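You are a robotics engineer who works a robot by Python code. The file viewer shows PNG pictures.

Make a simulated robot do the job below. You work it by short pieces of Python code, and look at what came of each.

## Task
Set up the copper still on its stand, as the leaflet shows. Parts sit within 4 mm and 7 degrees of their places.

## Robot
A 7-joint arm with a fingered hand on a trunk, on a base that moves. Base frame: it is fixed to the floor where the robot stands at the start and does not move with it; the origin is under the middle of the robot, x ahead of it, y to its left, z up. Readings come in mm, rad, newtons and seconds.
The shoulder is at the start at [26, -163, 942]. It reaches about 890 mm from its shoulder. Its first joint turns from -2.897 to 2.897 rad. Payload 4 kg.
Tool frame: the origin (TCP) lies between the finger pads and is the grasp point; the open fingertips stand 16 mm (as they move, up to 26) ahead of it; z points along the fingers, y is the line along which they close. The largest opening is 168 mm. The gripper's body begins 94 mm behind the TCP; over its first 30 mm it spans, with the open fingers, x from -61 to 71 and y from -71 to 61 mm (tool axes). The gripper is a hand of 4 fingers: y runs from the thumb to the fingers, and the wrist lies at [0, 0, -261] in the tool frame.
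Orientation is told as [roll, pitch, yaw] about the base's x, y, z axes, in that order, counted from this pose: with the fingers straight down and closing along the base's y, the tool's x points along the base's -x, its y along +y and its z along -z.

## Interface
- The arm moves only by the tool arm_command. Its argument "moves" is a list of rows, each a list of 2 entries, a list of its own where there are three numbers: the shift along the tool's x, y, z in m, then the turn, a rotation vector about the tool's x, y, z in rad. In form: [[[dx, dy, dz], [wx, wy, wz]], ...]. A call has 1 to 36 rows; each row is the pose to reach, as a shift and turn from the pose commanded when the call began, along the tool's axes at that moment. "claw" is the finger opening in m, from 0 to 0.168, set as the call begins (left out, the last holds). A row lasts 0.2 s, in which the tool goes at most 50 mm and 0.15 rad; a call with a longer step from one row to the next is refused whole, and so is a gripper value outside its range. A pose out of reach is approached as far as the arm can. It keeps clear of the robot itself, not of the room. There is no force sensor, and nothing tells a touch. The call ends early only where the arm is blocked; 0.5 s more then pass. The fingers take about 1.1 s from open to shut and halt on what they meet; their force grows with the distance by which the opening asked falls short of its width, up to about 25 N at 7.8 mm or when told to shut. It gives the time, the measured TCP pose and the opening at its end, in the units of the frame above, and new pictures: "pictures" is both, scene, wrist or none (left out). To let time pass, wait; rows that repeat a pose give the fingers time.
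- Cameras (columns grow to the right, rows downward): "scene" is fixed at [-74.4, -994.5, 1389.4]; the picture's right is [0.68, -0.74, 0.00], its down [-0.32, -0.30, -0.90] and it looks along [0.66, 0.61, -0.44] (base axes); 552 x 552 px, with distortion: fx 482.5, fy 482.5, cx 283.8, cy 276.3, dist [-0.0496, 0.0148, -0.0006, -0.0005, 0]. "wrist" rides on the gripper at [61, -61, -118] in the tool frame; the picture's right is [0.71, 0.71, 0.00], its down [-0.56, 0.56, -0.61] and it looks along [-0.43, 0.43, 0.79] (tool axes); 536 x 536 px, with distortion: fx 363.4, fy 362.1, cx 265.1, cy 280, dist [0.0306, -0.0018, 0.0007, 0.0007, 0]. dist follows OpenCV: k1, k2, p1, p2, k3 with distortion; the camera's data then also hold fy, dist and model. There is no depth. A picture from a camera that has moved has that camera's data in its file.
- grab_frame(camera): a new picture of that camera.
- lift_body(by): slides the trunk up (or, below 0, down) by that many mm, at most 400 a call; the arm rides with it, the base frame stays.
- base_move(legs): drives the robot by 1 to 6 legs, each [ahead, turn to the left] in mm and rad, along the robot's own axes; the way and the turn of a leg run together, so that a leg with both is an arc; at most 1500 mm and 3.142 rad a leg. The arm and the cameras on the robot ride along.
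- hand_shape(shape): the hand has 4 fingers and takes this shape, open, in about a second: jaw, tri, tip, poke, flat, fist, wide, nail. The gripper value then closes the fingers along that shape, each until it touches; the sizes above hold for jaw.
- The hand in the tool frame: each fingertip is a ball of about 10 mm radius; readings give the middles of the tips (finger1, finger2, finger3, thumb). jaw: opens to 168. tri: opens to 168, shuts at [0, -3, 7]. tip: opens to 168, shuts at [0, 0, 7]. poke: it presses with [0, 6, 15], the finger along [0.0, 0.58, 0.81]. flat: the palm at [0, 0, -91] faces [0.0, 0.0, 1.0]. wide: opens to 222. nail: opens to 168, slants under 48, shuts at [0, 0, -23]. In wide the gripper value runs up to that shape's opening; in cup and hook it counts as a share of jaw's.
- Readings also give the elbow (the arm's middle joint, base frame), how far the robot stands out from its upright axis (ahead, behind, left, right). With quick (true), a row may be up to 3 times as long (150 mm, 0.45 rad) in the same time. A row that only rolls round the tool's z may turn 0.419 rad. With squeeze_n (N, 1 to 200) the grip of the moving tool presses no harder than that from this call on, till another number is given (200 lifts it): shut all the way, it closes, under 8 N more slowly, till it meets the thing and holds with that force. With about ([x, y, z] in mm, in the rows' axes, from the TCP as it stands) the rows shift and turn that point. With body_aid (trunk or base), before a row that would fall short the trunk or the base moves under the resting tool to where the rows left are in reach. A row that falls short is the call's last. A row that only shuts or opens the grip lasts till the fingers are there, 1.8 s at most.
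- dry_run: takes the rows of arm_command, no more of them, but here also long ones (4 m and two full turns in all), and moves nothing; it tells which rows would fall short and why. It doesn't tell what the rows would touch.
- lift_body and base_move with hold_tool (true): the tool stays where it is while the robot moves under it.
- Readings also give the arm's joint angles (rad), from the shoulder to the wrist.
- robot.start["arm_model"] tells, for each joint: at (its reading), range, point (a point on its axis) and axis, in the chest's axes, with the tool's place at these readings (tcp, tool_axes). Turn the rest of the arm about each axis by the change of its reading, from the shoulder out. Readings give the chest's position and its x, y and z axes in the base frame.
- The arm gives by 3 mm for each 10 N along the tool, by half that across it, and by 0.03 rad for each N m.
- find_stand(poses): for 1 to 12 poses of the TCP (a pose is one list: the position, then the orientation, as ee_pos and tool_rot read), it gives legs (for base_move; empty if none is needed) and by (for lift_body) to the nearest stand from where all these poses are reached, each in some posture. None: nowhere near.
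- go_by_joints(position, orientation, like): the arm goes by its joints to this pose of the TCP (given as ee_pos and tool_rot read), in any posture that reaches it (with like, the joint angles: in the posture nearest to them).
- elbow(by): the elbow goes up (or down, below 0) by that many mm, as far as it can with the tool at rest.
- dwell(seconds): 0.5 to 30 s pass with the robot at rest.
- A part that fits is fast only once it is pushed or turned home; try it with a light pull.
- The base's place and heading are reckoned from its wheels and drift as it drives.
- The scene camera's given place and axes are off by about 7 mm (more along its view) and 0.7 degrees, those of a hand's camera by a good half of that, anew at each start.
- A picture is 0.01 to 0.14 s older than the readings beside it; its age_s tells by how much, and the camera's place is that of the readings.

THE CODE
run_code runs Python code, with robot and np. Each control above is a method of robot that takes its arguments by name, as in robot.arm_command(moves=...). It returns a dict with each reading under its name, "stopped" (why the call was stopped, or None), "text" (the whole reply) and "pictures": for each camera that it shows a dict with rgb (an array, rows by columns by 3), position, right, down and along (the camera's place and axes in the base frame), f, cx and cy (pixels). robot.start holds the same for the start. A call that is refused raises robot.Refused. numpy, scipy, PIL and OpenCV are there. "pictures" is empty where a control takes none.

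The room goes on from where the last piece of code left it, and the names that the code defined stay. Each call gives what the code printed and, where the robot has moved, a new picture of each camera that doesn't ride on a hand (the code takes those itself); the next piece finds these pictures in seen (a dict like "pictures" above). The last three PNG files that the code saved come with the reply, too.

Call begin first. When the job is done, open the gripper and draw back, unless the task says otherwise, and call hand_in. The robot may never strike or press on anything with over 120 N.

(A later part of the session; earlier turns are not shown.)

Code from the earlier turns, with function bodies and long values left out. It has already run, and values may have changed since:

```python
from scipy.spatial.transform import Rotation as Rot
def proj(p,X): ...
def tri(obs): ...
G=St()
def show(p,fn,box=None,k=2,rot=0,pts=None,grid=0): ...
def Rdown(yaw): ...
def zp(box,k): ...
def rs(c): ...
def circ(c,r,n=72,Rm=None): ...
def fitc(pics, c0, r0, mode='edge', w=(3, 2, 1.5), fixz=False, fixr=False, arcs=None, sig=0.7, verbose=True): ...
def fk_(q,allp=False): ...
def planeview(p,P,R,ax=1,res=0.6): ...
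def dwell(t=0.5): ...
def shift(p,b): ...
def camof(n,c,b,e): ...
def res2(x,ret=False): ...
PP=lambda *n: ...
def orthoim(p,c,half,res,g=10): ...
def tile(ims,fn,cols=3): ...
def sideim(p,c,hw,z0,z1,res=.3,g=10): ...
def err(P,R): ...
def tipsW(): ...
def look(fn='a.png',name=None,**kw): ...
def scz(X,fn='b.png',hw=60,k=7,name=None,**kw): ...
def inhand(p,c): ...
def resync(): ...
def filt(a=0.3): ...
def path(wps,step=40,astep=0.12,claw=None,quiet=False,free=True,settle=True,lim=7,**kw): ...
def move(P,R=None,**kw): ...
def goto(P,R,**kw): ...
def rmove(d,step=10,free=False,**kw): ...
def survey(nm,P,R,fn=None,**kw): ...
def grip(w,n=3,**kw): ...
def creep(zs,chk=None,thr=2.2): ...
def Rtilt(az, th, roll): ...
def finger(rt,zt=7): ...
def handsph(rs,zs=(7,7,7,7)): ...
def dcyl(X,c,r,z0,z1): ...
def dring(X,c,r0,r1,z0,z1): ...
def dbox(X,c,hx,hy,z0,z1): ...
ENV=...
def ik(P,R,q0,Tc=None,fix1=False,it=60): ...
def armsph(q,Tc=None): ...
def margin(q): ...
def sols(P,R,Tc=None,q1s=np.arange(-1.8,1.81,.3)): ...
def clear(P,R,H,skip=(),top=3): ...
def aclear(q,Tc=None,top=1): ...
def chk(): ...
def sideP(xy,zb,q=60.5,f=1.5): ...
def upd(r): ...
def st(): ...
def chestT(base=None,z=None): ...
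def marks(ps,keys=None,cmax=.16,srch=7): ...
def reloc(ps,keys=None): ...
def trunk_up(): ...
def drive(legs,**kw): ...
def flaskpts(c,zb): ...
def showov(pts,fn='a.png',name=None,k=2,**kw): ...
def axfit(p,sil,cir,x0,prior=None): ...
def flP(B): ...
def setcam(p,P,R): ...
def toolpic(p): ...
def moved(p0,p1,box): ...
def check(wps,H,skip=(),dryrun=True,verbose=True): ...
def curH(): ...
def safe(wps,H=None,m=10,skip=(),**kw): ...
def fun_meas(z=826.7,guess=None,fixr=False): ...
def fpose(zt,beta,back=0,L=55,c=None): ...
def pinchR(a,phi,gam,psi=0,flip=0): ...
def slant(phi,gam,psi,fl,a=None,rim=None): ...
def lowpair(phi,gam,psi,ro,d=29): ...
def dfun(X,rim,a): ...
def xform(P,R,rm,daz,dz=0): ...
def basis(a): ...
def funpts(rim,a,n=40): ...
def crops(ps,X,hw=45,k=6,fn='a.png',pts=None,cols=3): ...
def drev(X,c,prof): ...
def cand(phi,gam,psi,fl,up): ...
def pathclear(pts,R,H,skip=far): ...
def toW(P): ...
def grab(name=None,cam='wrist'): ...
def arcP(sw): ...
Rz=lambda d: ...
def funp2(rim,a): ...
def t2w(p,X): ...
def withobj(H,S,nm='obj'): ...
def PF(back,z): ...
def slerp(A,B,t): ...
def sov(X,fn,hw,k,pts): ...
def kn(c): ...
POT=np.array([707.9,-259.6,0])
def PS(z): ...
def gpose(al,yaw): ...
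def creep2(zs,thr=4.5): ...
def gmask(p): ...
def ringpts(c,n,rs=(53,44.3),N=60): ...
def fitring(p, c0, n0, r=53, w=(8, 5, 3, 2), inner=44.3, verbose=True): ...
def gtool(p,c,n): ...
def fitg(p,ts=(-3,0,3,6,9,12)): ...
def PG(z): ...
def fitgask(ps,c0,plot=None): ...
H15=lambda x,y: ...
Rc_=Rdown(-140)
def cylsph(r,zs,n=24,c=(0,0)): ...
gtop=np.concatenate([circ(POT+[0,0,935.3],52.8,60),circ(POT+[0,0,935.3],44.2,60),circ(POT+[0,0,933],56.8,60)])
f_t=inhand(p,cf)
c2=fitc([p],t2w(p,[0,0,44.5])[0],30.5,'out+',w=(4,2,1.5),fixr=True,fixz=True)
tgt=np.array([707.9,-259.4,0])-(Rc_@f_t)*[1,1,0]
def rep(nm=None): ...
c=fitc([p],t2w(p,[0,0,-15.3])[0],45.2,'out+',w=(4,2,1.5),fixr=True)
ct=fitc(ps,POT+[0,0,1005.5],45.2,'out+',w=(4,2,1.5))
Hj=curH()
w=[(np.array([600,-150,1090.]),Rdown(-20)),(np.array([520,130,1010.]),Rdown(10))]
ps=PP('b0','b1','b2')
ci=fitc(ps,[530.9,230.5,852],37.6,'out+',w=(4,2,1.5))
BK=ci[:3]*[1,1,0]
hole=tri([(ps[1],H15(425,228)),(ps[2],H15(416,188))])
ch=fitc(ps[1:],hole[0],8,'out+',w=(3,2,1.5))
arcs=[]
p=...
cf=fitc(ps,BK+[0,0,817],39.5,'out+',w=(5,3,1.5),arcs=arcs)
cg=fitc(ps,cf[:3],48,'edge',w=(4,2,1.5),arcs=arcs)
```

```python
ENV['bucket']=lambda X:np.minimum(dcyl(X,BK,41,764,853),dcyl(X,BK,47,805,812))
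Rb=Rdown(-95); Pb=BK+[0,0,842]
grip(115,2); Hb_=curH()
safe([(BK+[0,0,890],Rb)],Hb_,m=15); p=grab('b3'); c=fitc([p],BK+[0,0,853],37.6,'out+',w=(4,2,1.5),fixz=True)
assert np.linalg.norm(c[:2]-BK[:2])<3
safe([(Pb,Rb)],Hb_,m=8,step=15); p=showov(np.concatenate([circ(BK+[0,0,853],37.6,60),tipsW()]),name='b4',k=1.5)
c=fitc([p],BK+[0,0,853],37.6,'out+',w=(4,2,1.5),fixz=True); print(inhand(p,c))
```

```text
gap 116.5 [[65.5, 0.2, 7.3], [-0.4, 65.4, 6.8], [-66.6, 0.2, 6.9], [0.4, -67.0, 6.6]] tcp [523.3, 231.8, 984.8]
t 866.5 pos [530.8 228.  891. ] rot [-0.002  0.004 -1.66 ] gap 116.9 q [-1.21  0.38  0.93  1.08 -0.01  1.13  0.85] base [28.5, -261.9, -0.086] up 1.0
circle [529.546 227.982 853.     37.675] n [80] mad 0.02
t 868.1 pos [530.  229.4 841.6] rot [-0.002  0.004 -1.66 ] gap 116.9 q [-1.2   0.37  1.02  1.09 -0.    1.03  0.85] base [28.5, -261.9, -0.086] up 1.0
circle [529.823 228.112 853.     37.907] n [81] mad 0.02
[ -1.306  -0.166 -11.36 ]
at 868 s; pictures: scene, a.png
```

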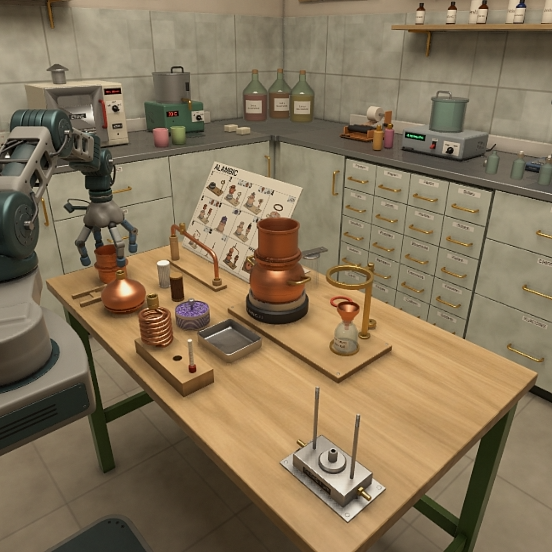

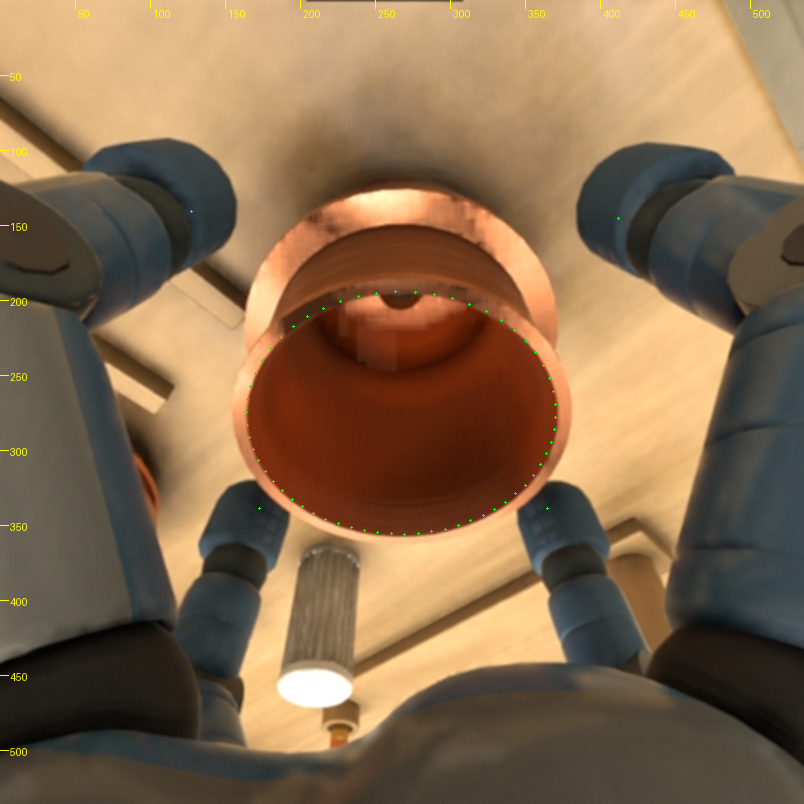

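```python
grip(86,2); grip(0,4,squeeze_n=20); dwell(); print(G.r['fingertips'],G.mP-G.P)
p=grab('b5'); c=fitc([p],BK+[0,0,853],37.6,'out+',w=(4,2,1.5),fixz=True); bt0=inhand(p,c); print(bt0)
rmove([0,0,25],step=6); print(G.r['fingertips'],G.mP-G.P)
p=grab('b6'); c=fitc([p],t2w(p,bt0)[0],c[3],'out+',w=(4,2,1.5),fixr=True); bt=inhand(p,c); print(bt)
a=np.degrees(np.arctan2(*(p['position']-p['tcp'])[[1,0]]))
c2=fitc([p],t2w(p,bt+[0,0,41.5])[0],38.8,'out+',w=(4,2,1.5),fixr=True,fixz=True,arcs=[(a-55,a+55)]); print(inhand(p,c2))
ENV.pop('bucket'); RG=np.array([686.3,-481.7,0])
HB=withobj(curH(),np.concatenate([cylsph(47,[35]),cylsph(39,[77,55]),cylsph(41,[-11])]),'bucket')
Rb2=Rdown(-140)
w=[(BK+[0,0,1000],Rb),(np.array([520,-100,1060.]),Rb),(np.array([540,-400,1065.]),Rb2),(RG+[0,0,1065],Rb2),(RG+[0,0,1045],Rb2)]
print(check(w,HB))
```

```text
gap 86.7 [[53.1, -0.2, 7.1], [0.0, 53.2, 6.8], [-52.7, 0.2, 6.9], [0.1, -52.6, 7.7]] tcp [532.9, 231.0, 836.9]
gap 75.0 [[45.8, 0.3, 5.8], [0.0, 45.8, 5.4], [-45.8, 0.0, 6.2], [-0.1, -46.3, 5.5]] tcp [533.0, 231.0, 836.3]
[[45.8, 0.3, 5.8], [0.0, 45.8, 5.4], [-45.8, 0.0, 6.2], [-0.1, -46.3, 5.5]] [ 0.499  0.636 -0.88 ]
circle [530.741 227.972 853.     37.928] n [78] mad 0.02
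[ -1.309   0.714 -11.878]
t 873.5 pos [529.7 228.8 865.7] rot [-0.002  0.002 -1.66 ] gap 75.0 q [-1.2   0.36  0.96  1.1  -0.    1.08  0.85] base [28.5, -261.9, -0.086] up 1.0
[[45.8, 0.3, 5.8], [0.0, 45.8, 5.4], [-45.8, 0.0, 6.2], [-0.1, -46.3, 5.5]] [ 0.2    0.035 -1.18 ]
circle [530.017 227.409 878.202  37.928] n [78] mad 0.13
[ -1.255   0.709 -11.903]
circle [530.066 227.519 836.702  38.8  ] n [20] mad 0.18
[-1.232  0.82  29.596]
[ 529.  228. 1000.] [(35.3, 'table', 'bucket'), (65.6, 'onion', 'f2')]
[ 520. -100. 1060.] [(78.4, 'onion', 'bucket'), (116.6, 'white', 'bucket')]
[ 540. -400. 1065.] [(83.4, 'col', 'bucket'), (97.2, 'pot', 'bucket')]
[ 686. -482. 1065.] [(32.5, 'uring', 'bucket'), (35.8, 'arm_', 'bucket')]
[ 686. -482. 1045.] [(12.8, 'uring', 'bucket'), (13.9, 'arm_', 'bucket')]
every row is in reach
12.8
at 874 s; pictures: scene
```

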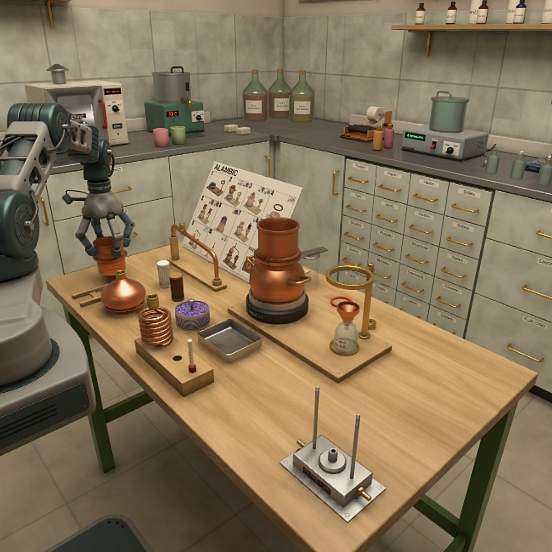

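```python
path(w,step=35); p=grab('b7')
ur=np.concatenate([circ(RG+[0,0,956],50,60),circ(RG+[0,0,956],42,60)])
c=fitc([p],t2w(p,bt)[0],37.9,'out+',w=(4,2,1.5),fixr=True); print(inhand(p,c))
show(p,'a.png',k=2,grid=50,pts=proj(p,ur)); sov(RG+[0,0,975],'b.png',40,10,ur)
```

```text
t 880.3 pos [ 684.3 -483.3 1048.3] rot [ 0.001  0.001 -2.444] gap 74.8 q [-0.12  0.51  0.69  0.96 -0.01  1.5   0.4 ] base [28.5, -261.9, -0.086] up 1.0
circle [ 684.065 -484.815 1060.322   37.9  ] n [80] mad 0.01
[ -1.114   0.98  -12.254]
at 880 s; pictures: scene, a.png, b.png
```

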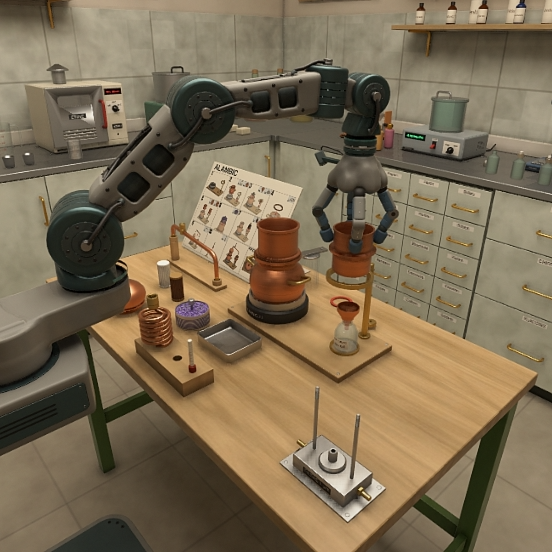

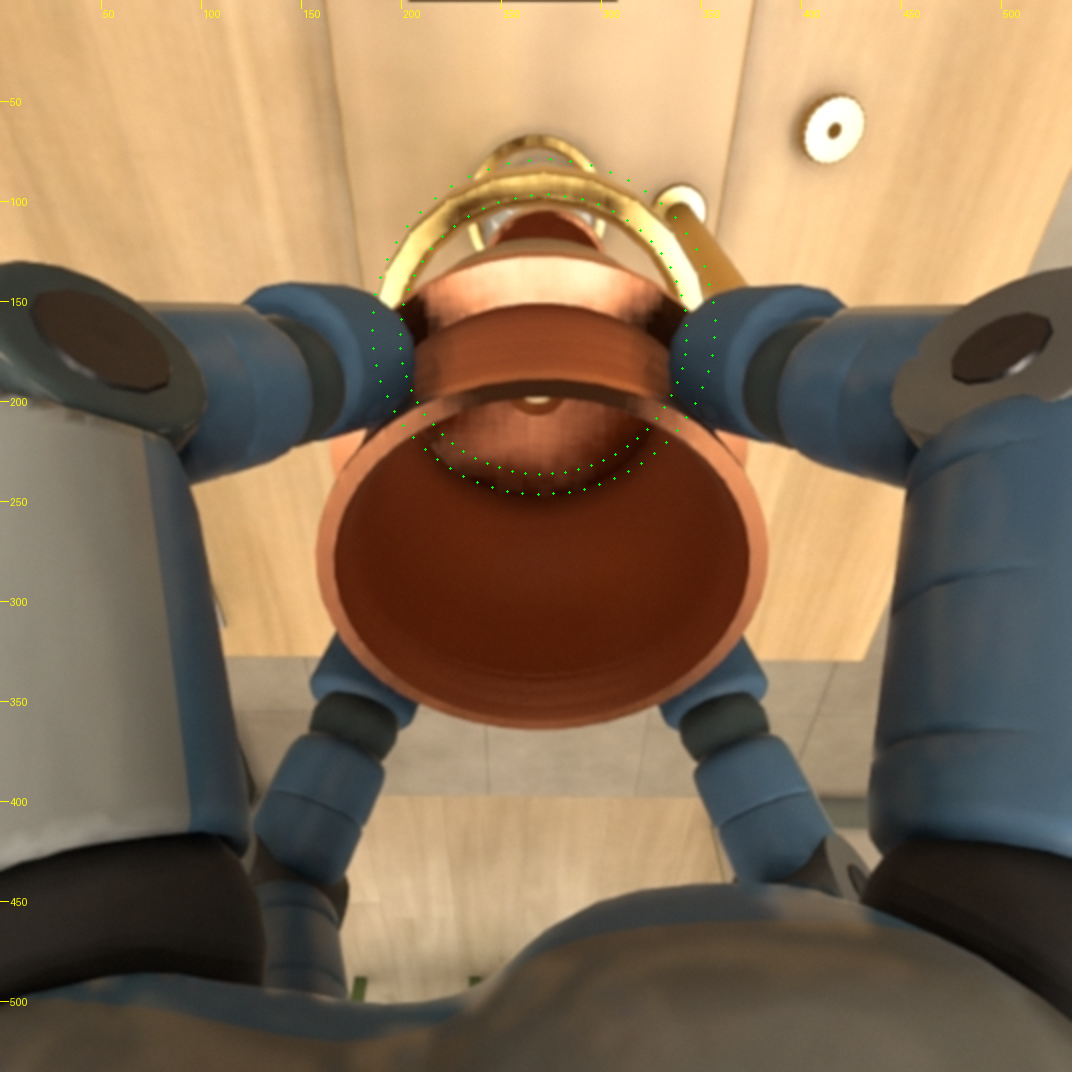

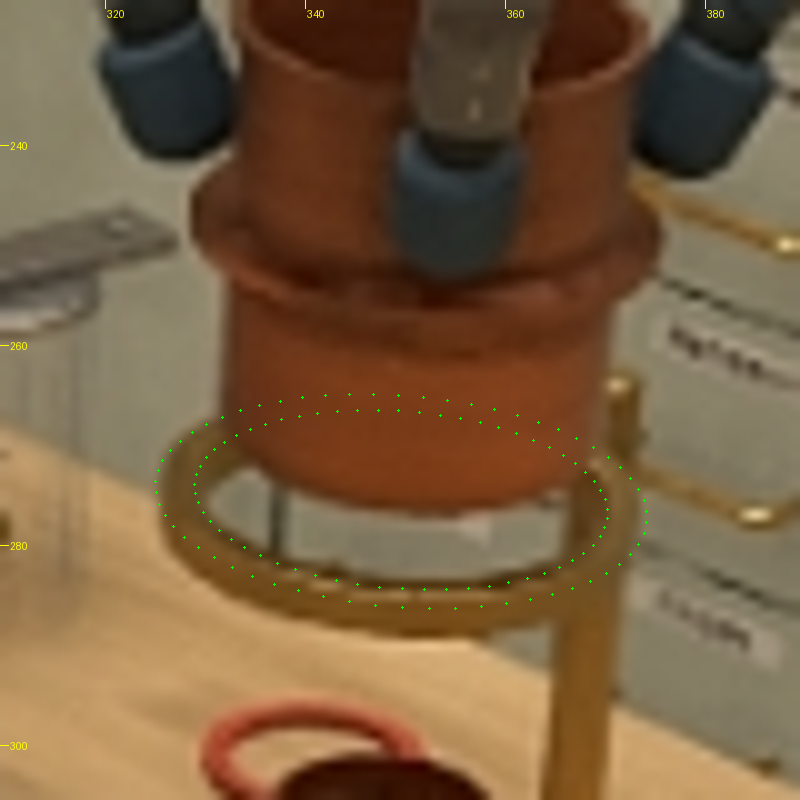

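```python
tgt=RG-(Rb2@np.array([-0.9,0.7,0]))*[1,1,0]; print(tgt)
move(tgt+[0,0,1040],Rb2,step=5); rep()
move(tgt+[0,0,1037],Rb2,step=5); rep()
p=grab('b8'); ur=np.concatenate([circ(RG+[0,0,957.5],48,60),circ(RG+[0,0,957.5],41.5,60)])
show(p,'a.png',box=(170,60,370,200),k=5,grid=20,pts=proj(p,np.concatenate([ur,circ(t2w(p,[-.9,.7,76])[0],38.5,60)]))); sov(RG+[0,0,965],'b.png',35,12,None)
```

```text
[ 686.539 -480.585    0.   ]
t 881.7 pos [ 685.8 -480.2 1039.9] rot [ 0.001  0.    -2.444] gap 74.8 q [-0.13  0.52  0.69  0.97 -0.    1.48  0.4 ] base [28.5, -261.9, -0.086] up 1.0
P [ 686.3 -480.5 1040. ] m [ 685.8 -480.2 1039.9] e [-0.5  0.3 -0.1] a [-1. -0. -0.] tz [5.8 5.4 6.2 5.5] 74.8
t 882.9 pos [ 685.4 -480.3 1036.4] rot [ 0.001  0.    -2.444] gap 74.8 q [-0.13  0.52  0.69  0.98 -0.    1.47  0.4 ] base [28.5, -261.9, -0.086] up 1.0
P [ 686.2 -480.5 1036.8] m [ 685.4 -480.3 1036.4] e [-0.8  0.2 -0.4] a [-1. -0. -0.] tz [5.8 5.4 6.2 5.5] 74.8
at 883 s; pictures: scene, a.png, b.png
```

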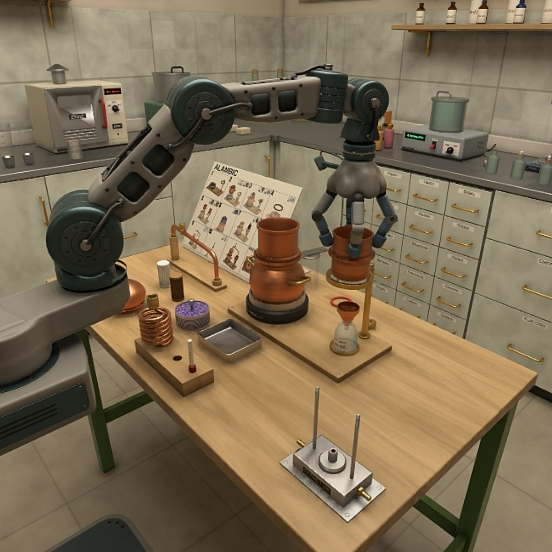

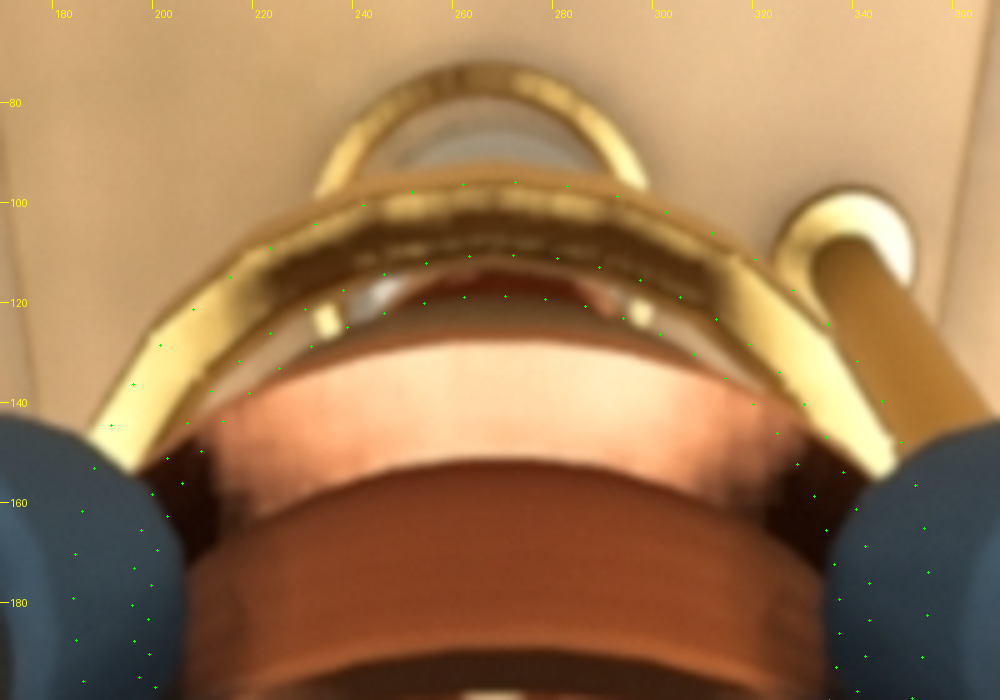

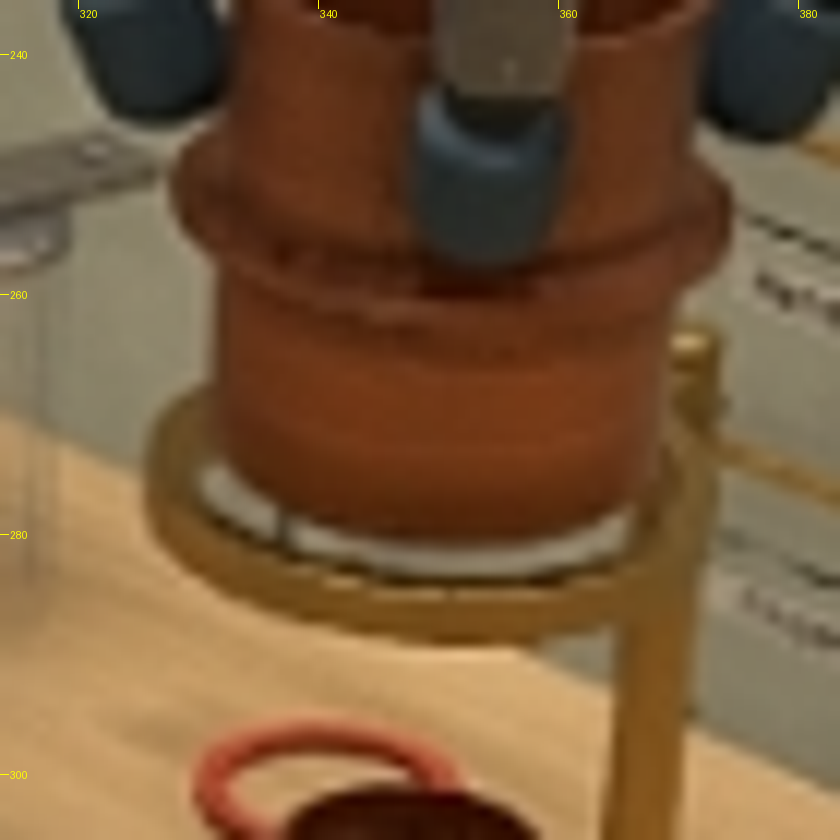

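```python
tgt=tgt+[0.3,-0.2,0]
for z in (1029,1020,1008,999,995.5,993,991,989):
    move(tgt+[0,0,z],Rb2,step=4,free=False,quiet=True); e=rep()
    if e[2]>1.8: break
p=grab('b9'); c=fitc([p],t2w(p,bt)[0],37.9,'out+',w=(4,2,1.5),fixr=True); print(inhand(p,c))
show(p,'a.png',box=(170,60,370,200),k=5,grid=20,pts=proj(p,ur)); sov(RG+[0,0,950],'b.png',45,9,None)
```

```text
P [ 686.8 -480.8 1029. ] m [ 687.9 -480.  1029.6] e [1.  0.8 0.6] a [-1. -1. -0.] tz [5.8 5.4 6.2 5.5] 74.8
P [ 686.8 -480.8 1020. ] m [ 686.2 -481.  1022.4] e [-0.7 -0.2  2.4] a [-1. -1. -0.] tz [5.8 5.4 5.6 5.5] 74.9
circle [ 686.206 -482.605 1033.979   37.9  ] n [81] mad 0.02
[ -1.031   0.947 -12.334]
at 886 s; pictures: scene, a.png, b.png
```

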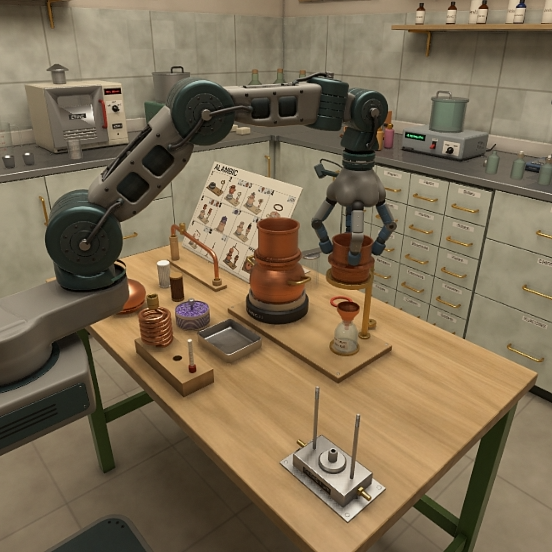

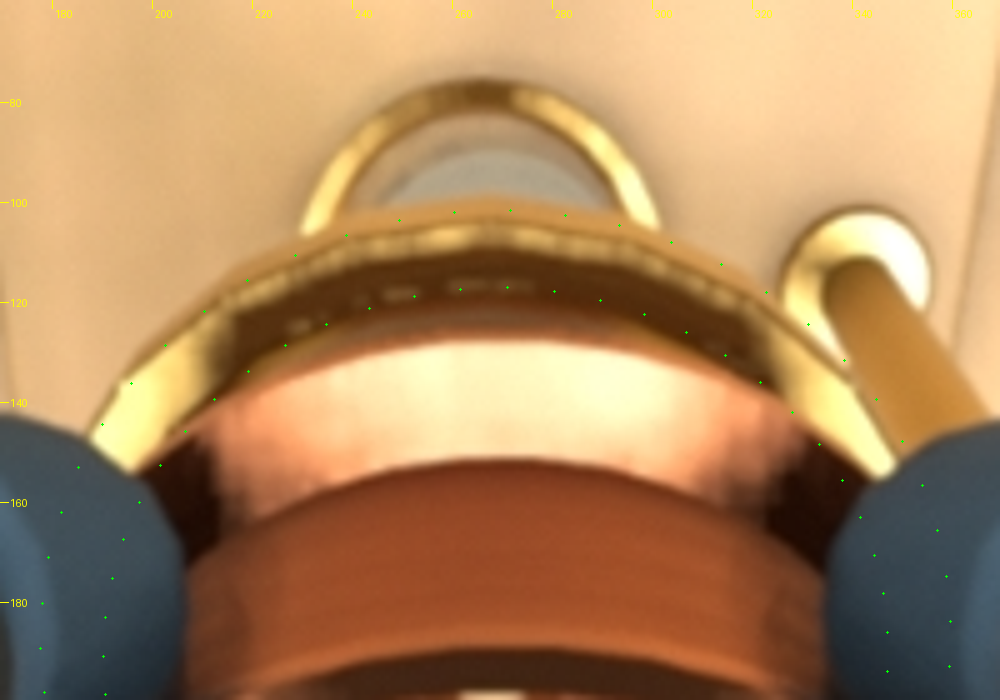

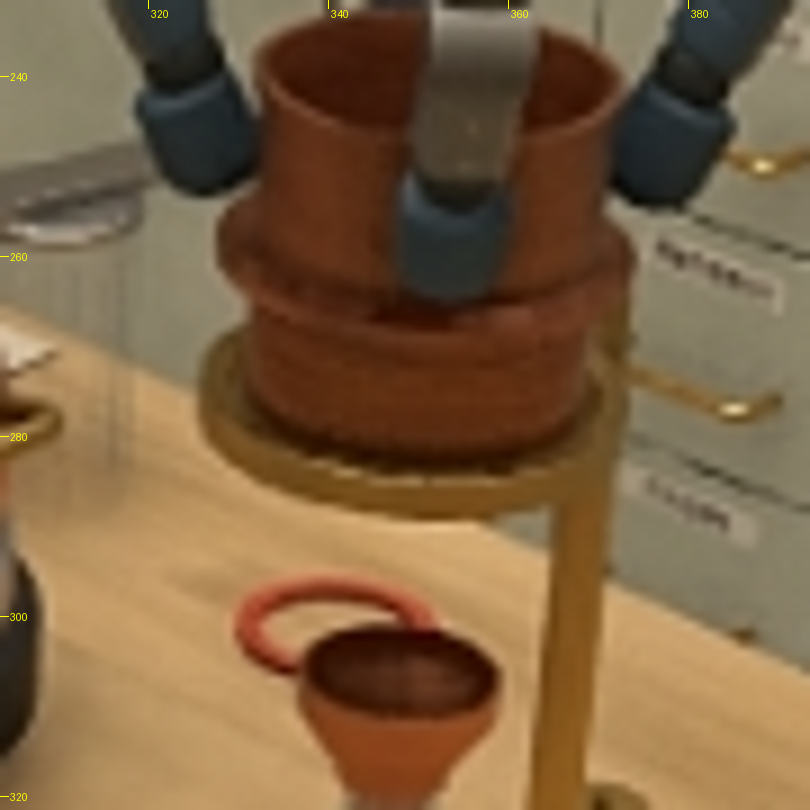

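```python
for z in (1016,1008,1000,996,993.5,991.5,989.5):
    move(tgt+[0,0,z],Rb2,step=4,free=False,quiet=True); e=rep()
    if e[2]>2.8: break
p=grab('b9'); c=fitc([p],t2w(p,bt)[0],37.9,'out+',w=(4,2,1.5),fixr=True); print(inhand(p,c))
show(p,'a.png',box=(170,60,370,200),k=5,grid=20,pts=proj(p,ur)); sov(RG+[0,0,950],'b.png',45,9,None)
```

```text
P [ 686.8 -480.8 1016. ] m [ 686.6 -481.3 1017.3] e [-0.3 -0.5  1.3] a [ 0. -0. -0.] tz [5.8 5.4 5.6 5.5] 74.4
P [ 686.8 -480.8 1008. ] m [ 686.3 -480.8 1009.9] e [-0.6 -0.   1.9] a [-2.  1. -3.] tz [5.8 5.4 5.6 5.5] 74.4
P [ 686.8 -480.8 1000. ] m [ 687.3 -480.2 1000.4] e [0.4 0.6 0.4] a [ 0. -0. -1.] tz [5.8 5.4 5.6 5.5] 74.3
P [ 686.8 -480.8  996. ] m [ 687.1 -480.7  996.8] e [0.2 0.1 0.8] a [ 0.  1. -3.] tz [5.8 5.4 5.6 5.5] 74.3
P [ 686.8 -480.8  993.5] m [ 686.6 -481.1  994.7] e [-0.3 -0.3  1.2] a [ 1.  1. -1.] tz [5.8 5.4 5.6 5.5] 74.4
P [ 686.8 -480.8  991.5] m [ 687.2 -480.8  992.9] e [ 0.3 -0.   1.4] a [-1.  1. -3.] tz [6.3 5.4 5.6 5.5] 74.4
P [ 686.8 -480.8  989.5] m [ 687.2 -480.8  991.5] e [ 0.3 -0.   2. ] a [ 1. -1. -3.] tz [6.3 5.4 5.6 5.5] 74.4
circle [ 686.846 -482.176 1003.782   37.9  ] n [81] mad 0.02
[ -1.132   0.673 -12.458]
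at 895 s; pictures: scene, a.png, b.png
```

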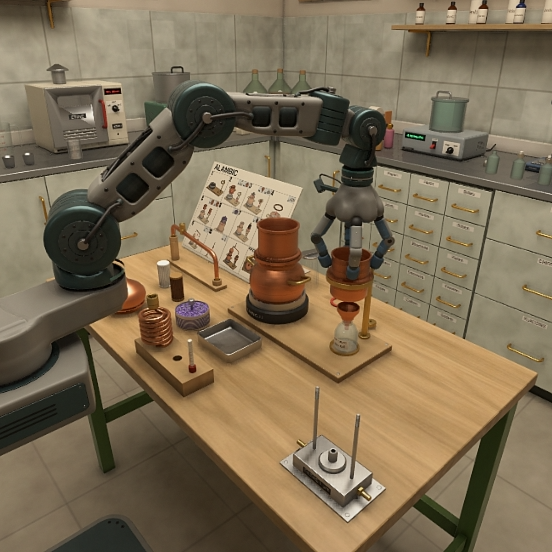

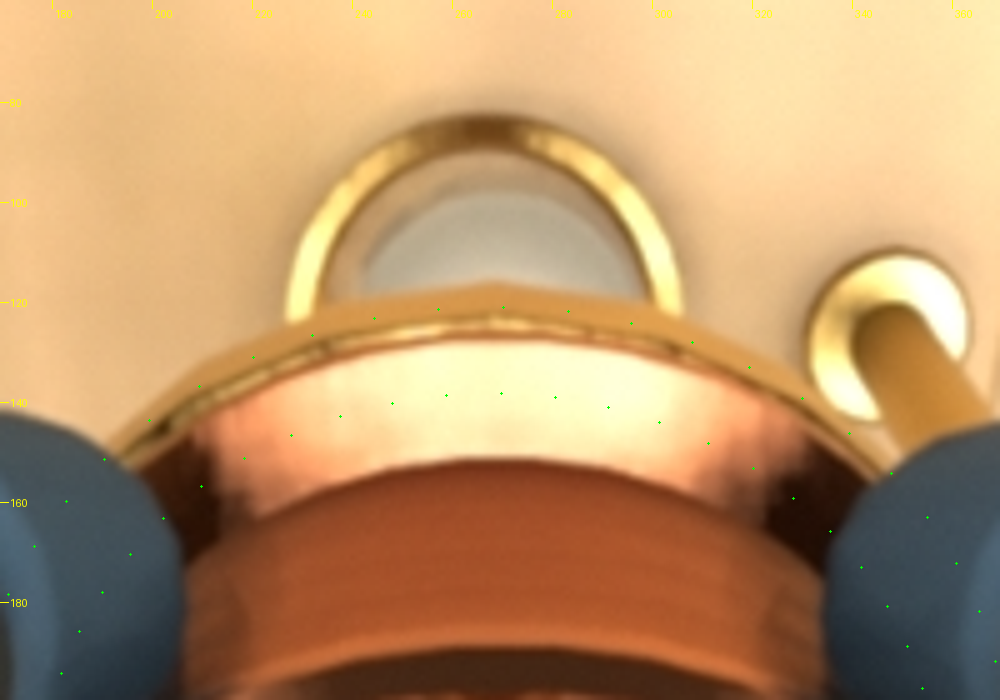

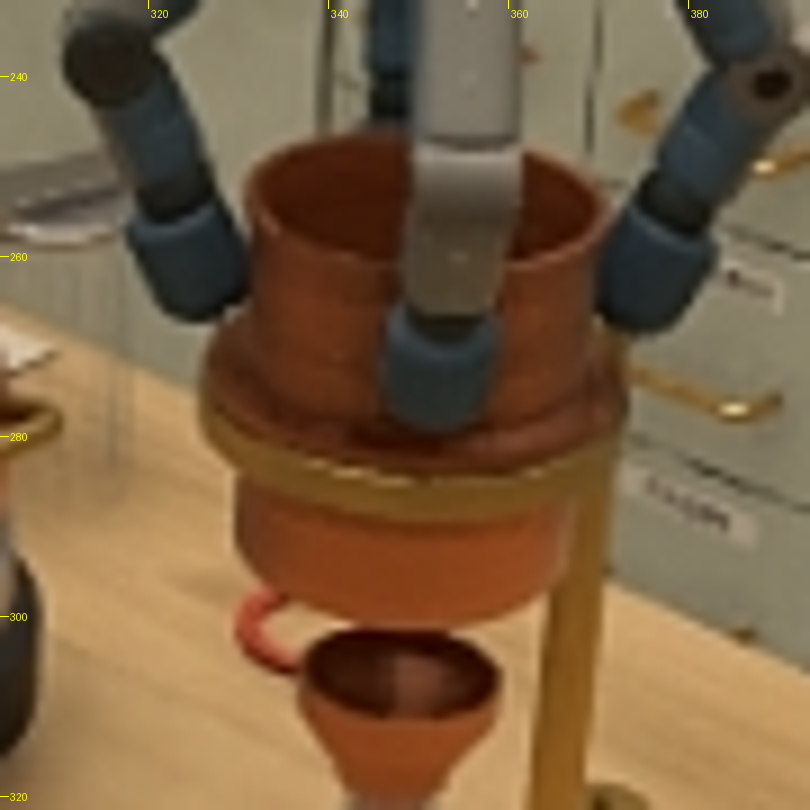

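```python
move(tgt+[0,0,988],Rb2,step=4,free=False,quiet=True); rep(); move(tgt+[0,0,990],Rb2,step=4,free=False,quiet=True)
grip(115,3); rmove([0,0,65],step=15); grab('d2')
move(np.array([665,-485,1065.]),Rdown(-55)); grab('d3')
ps=PP('d2','d3'); cb=fitc(ps,RG+[0,0,1003.5],37.7,'out+',w=(4,2,1.5)); marks(ps)
ENV['bucket']=lambda X:np.minimum(dcyl(X,RG,41,915,1004),dcyl(X,RG,47,956,963))
pk=crops(ps,RG+[0,0,980],hw=110,k=3,cols=2,pts=circ(cb[:3],cb[3],40),fn='c.png')
Hj=curH()
safe([(np.array([560,-400,1080.]),Rdown(-55)),(np.array([500,-150,1020.]),Rdown(-55)),(np.array([510,-135,930.]),Rdown(-55))],Hj,m=15); look('a.png','e0',k=1.5)
safe([(np.array([540,-110,930.]),Rdown(-140))],Hj,m=15); look('b.png','e1',k=1.5)
```

```text
P [ 686.8 -480.8  988. ] m [ 687.3 -481.   991.3] e [ 0.4 -0.2  3.3] a [ 1.  1. -1.] tz [6.3 5.4 5.6 5.5] 74.8
gap 114.2 [[67.5, -0.6, 5.6], [0.0, 67.3, 5.7], [-68.7, 0.0, 6.5], [0.2, -66.4, 6.0]] tcp [688.5, -478.5, 986.3]
t 900.6 pos [ 687.2 -480.5 1055.4] rot [ 0.002 -0.001 -2.446] gap 114.2 q [-0.1   0.47  0.68  0.93 -0.    1.53  0.42] base [28.5, -261.9, -0.086] up 1.0
t 904.2 pos [ 665.6 -485.6 1066.2] rot [ 0.003 -0.001 -0.965] gap 114.2 q [ 0.04  0.32  0.54  1.12 -0.02  1.47 -1.03] base [28.5, -261.9, -0.086] up 1.0
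circle [ 685.844 -481.604 1003.559   37.579] n [82, 89] mad 0.01
nut2 [-1.3 -0.4] 0.01 | 
s3 [-1.  -0.7] 0.02 | 
t 907.9 pos [ 508.4 -133.9  931.4] rot [-0.001  0.    -0.957] gap 114.2 q [-0.62  0.37  0.07  2.29  0.    0.78 -0.44] base [28.4, -261.9, -0.086] up 1.0
t 911.4 pos [ 539.6 -110.8  930. ] rot [-0.003 -0.002 -2.441] gap 114.2 q [-0.82  0.59  0.24  2.08  0.    0.83  1.01] base [28.5, -261.9, -0.086] up 1.0
at 911 s; pictures: scene, c.png, a.png, b.png
```

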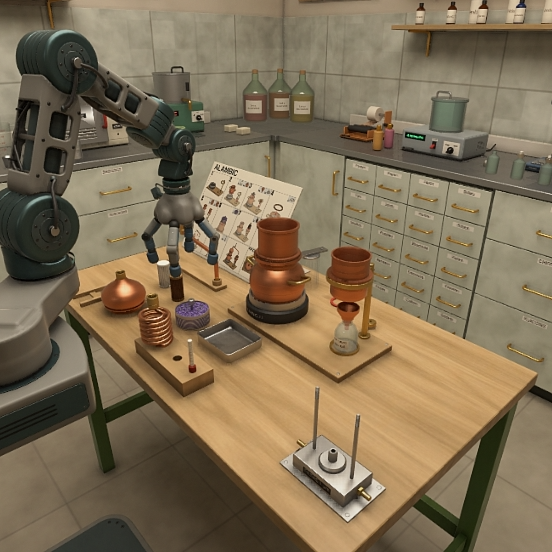

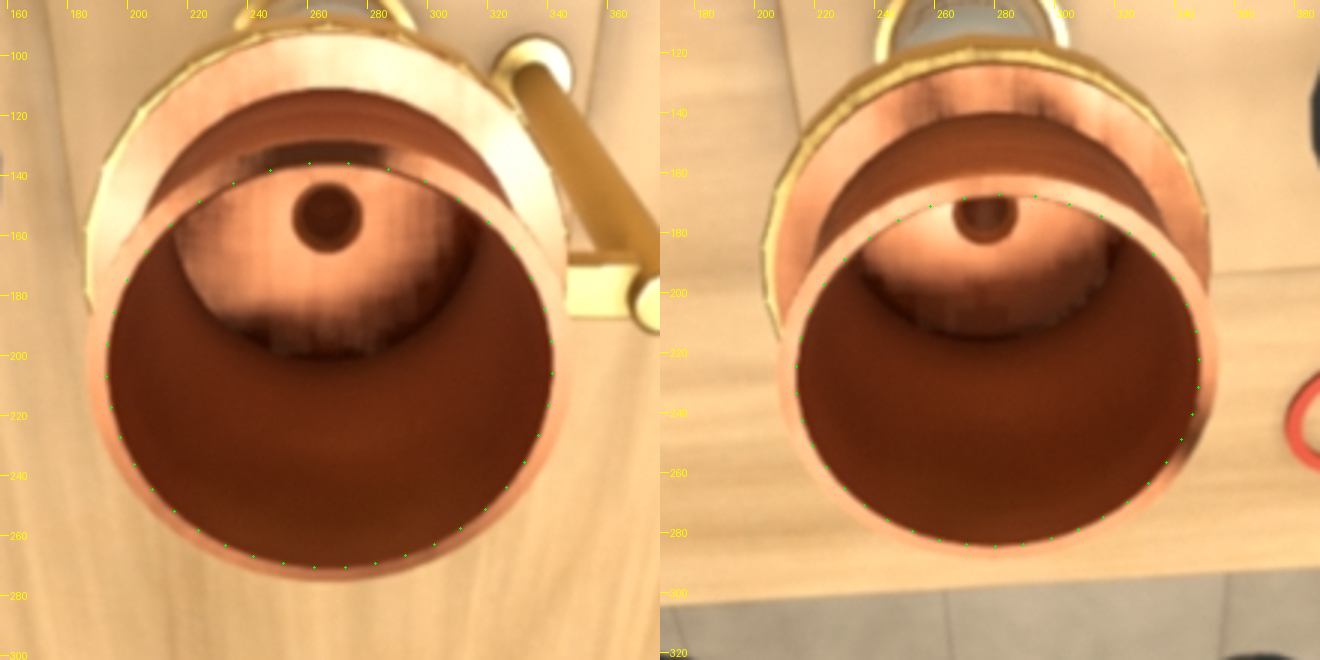

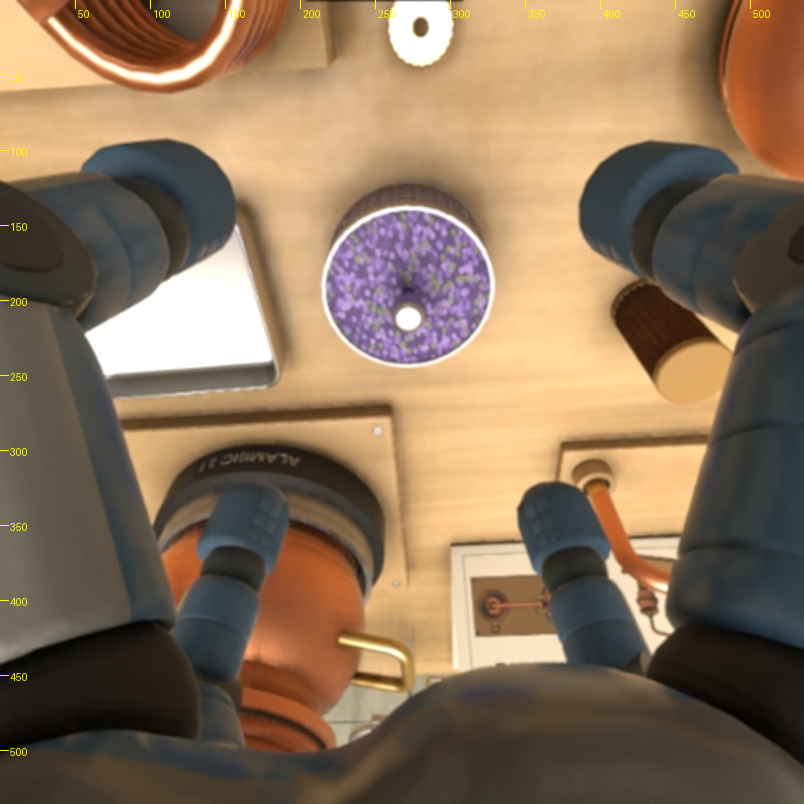

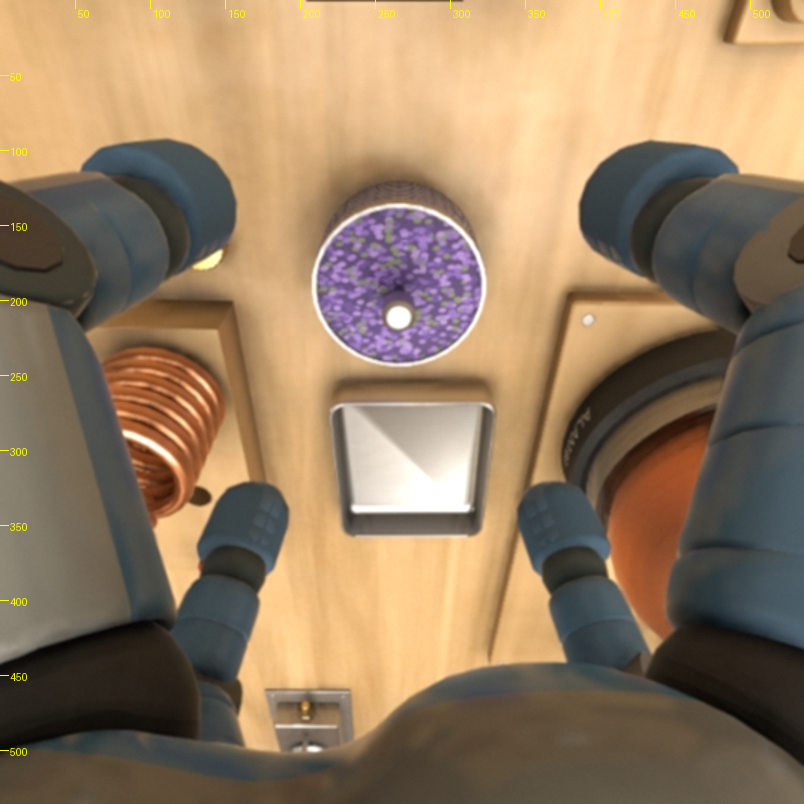

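```python
ps=PP('e0','e1'); marks(ps)
t=tri([(ps[0],H15(408,318)),(ps[1],H15(399,317))]); print(t)
t2=tri([(ps[0],H15(408,286)),(ps[1],H15(399,284))]); print(t2)
cr=fitc(ps,[t[0][0],t[0][1],t2[0][2]],40.5,'ridge',w=(5,3,1.5)); BS=cr[:3]*[1,1,0]
pk=crops(ps,t[0]-[0,0,8],hw=28,k=10,cols=2,pts=np.concatenate([circ(BS+[0,0,z],r_,20) for r_,z in [(7,t[0][2]-1.5),(7,t[0][2]-13),(5,t[0][2])]]))
sov(BS+[0,0,800],'b.png',30,14,circ(cr[:3],cr[3],40))
```

```text
s1 [-1.1  0.2] 0.11 | nut [-1.8 -0.2] 0.01 | 
s1 [-1.3 -0.3] 0.05 | 
(array([ 535.946, -136.276,  828.453]), array([0.297, 0.297]))
(array([ 535.918, -135.805,  794.791]), array([0.28, 0.28]))
circle [ 535.713 -136.081  804.651   40.228] n [90, 90] mad 0.02
at 911 s; pictures: a.png, b.png
```

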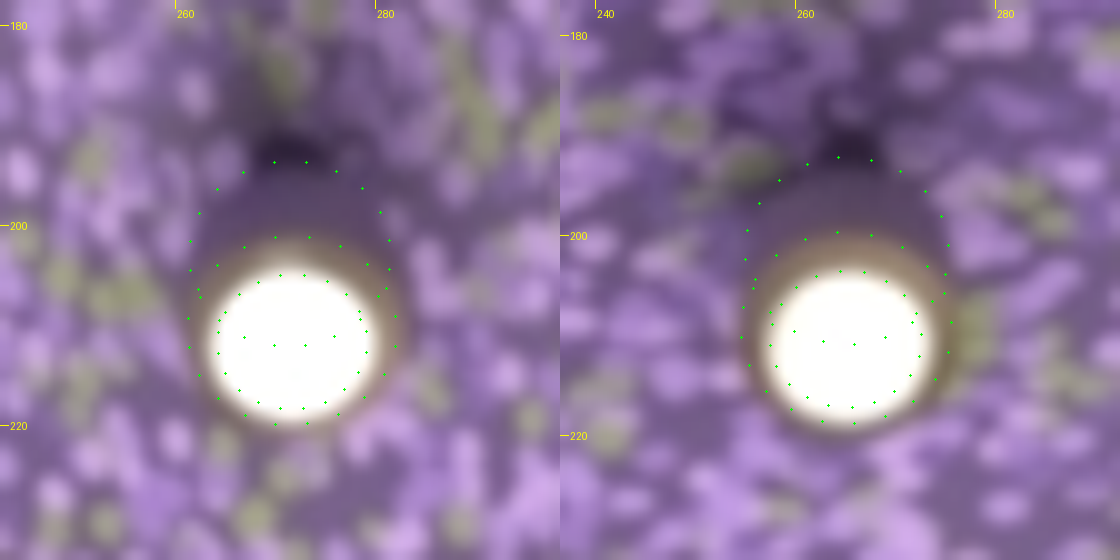

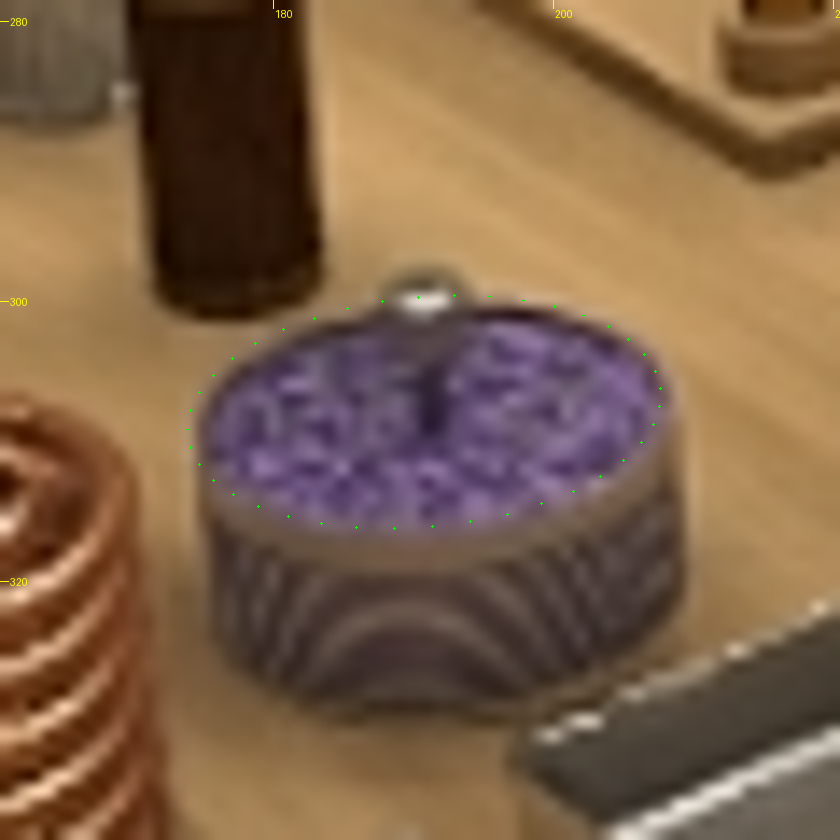

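```python
BS=np.array([535.8,-136.15,0]); Rb=Rdown(-140)
ENV['basket']=lambda X:np.minimum(dcyl(X,BS,41.5,764,805),dcyl(X,BS,7,764,829))
grip(44,2); Hs=curH()
safe([(BS+[0,0,870],Rb)],Hs,m=12); p=grab('e2'); c=fitc([p],BS+[0,0,804.6],40.2,'ridge',w=(4,2,1.5),fixz=True,fixr=True); assert np.linalg.norm(c[:2]-BS[:2])<3
safe([(BS+[0,0,828],Rb)],Hs,m=4,step=10); rep()
p=showov(np.concatenate([circ(BS+[0,0,804.6],40.2,60),circ(BS+[0,0,828.5],5,16),tipsW()]),name='e3',k=1.5)
```

```text
gap 41.9 [[31.4, -0.5, 6.5], [0.0, 30.5, 7.6], [-31.4, -0.1, 7.1], [-0.1, -31.2, 7.3]] tcp [541.6, -109.2, 925.3]
t 914.7 pos [ 536.6 -135.7  871.3] rot [ 0.006  0.001 -2.444] gap 42.7 q [-0.81  0.66  0.35  2.16  0.    0.62  0.94] base [28.5, -261.9, -0.086] up 1.0
circle [ 537.098 -136.567  804.6     40.199] n [67] mad 0.24
t 916.6 pos [ 535.5 -136.6  825.5] rot [ 0.004  0.001 -2.444] gap 42.7 q [-0.8   0.65  0.49  2.16  0.    0.48  0.94] base [28.5, -261.9, -0.086] up 1.0
P [ 535.7 -136.3  827.2] m [ 535.5 -136.6  825.5] e [-0.2 -0.3 -1.8] a [-2. -2. -0.] tz [6.5 7.6 7.1 7.3] 42.7
at 917 s; pictures: scene, a.png
```

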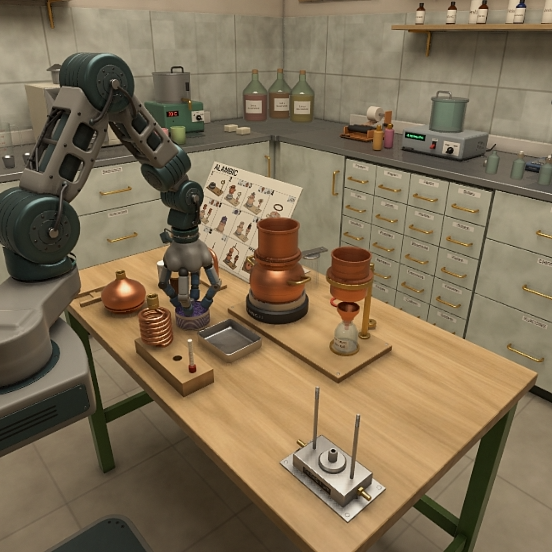

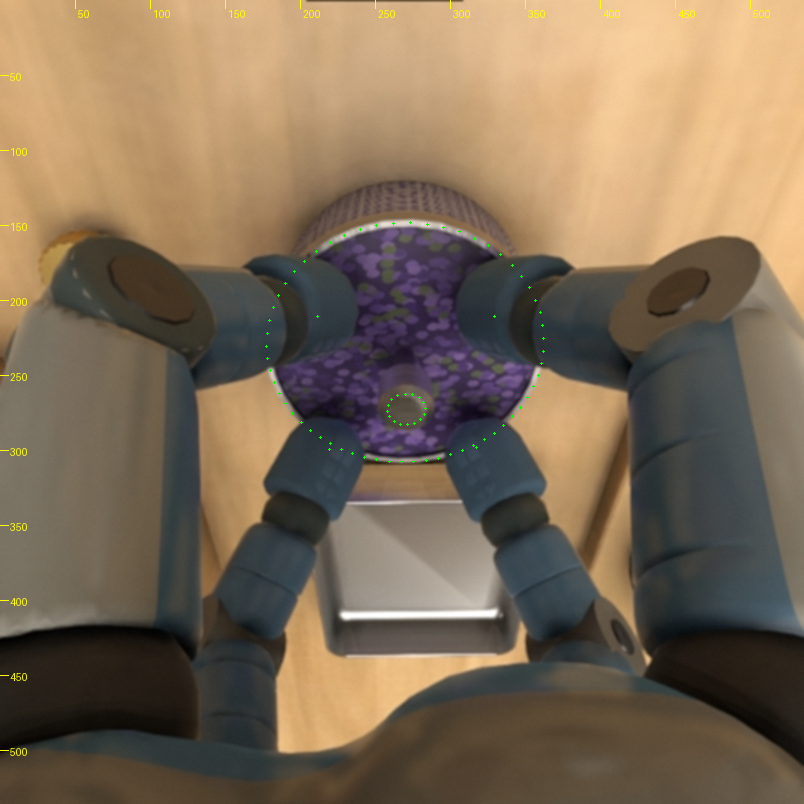

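```python
move(BS+[0.3,0,828.5],Rb,step=3,free=False,quiet=True); rep()
grip(0,4,squeeze_n=15); dwell(); print(G.r['fingertips']); p=grab('e4'); c=fitc([p],BS+[0,0,804.6],40.2,'ridge',w=(4,2,1.5),fixz=True,fixr=True); k0=inhand(p,c); print(k0)
rmove([0,0,20],step=5); p=grab('e5'); c=fitc([p],t2w(p,k0)[0],40.2,'ridge',w=(4,2,1.5),fixz=True,fixr=True); k1=inhand(p,c); print(k1,G.r['finger_gap'])
assert np.linalg.norm(k1-k0)<2 and G.r['finger_gap']>8
ENV.pop('basket'); HK=withobj(curH(),cylsph(41.5,[k0[2],k0[2]+40]),'basket')
CT=np.array([707.9,-259.9,0])
w=[(BS+[0,0,960],Rb),(BS+[30,-20,1090],Rb),(CT+[0,0,1095],Rb),(CT+[0,0,1080],Rb)]
print(check(w,HK)); safe(w,HK,m=8,step=25)
colr=np.concatenate([circ(CT+[0,0,1005.3],45.2,60),circ(CT+[0,0,1005.3],49.5,60)])
p=showov(colr,name='e6'); sov(CT+[0,0,1020],'b.png',45,9,None)
```

```text
P [ 536.1 -136.2  828.5] m [ 537.3 -135.6  828.7] e [1.2 0.6 0.2] a [-2. -3. -0.] tz [6.5 7.6 7.1 7.3] 42.7
gap 10.1 [[15.1, 0.0, 6.3], [1.1, 15.2, 5.9], [-12.6, -0.4, 6.9], [-0.3, -13.1, 5.7]] tcp [539.5, -134.0, 823.7]
[[15.1, 0.0, 6.3], [1.1, 15.2, 5.9], [-12.6, -0.4, 6.9], [-0.3, -13.1, 5.7]]
circle [ 538.638 -135.596  804.6     40.2  ] n [47] mad 0.24
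[ 0.966  0.811 23.334]
t 922.0 pos [ 537.6 -135.9  849.2] rot [ 0.004  0.001 -2.444] gap 9.9 q [-0.8   0.65  0.42  2.16  0.    0.55  0.94] base [28.5, -261.9, -0.086] up 1.0
circle [ 538.748 -135.731  825.768   40.2  ] n [44] mad 0.24
[ 0.948  0.724 23.334] 9.9
[ 536. -136.  960.] [(30.5, 'table', 'basket'), (32.1, 'tray', 'basket')]
[ 566. -156. 1090.] [(75.3, 'coil', 'basket'), (98.4, 'col', 'f1')]
[ 708. -260. 1095.] [(23.2, 'col', 'basket'), (92.7, 'gasket', 'basket')]
[ 708. -260. 1080.] [(10.7, 'col', 'basket'), (80.2, 'gasket', 'basket')]
every row is in reach
10.7
t 927.1 pos [ 708.9 -259.5 1080.6] rot [-0.003 -0.004 -2.446] gap 9.9 q [-0.45  0.47  0.62  0.94  0.04  1.58  0.73] base [28.5, -261.9, -0.086] up -2.0
at 927 s; pictures: scene, a.png, b.png
```

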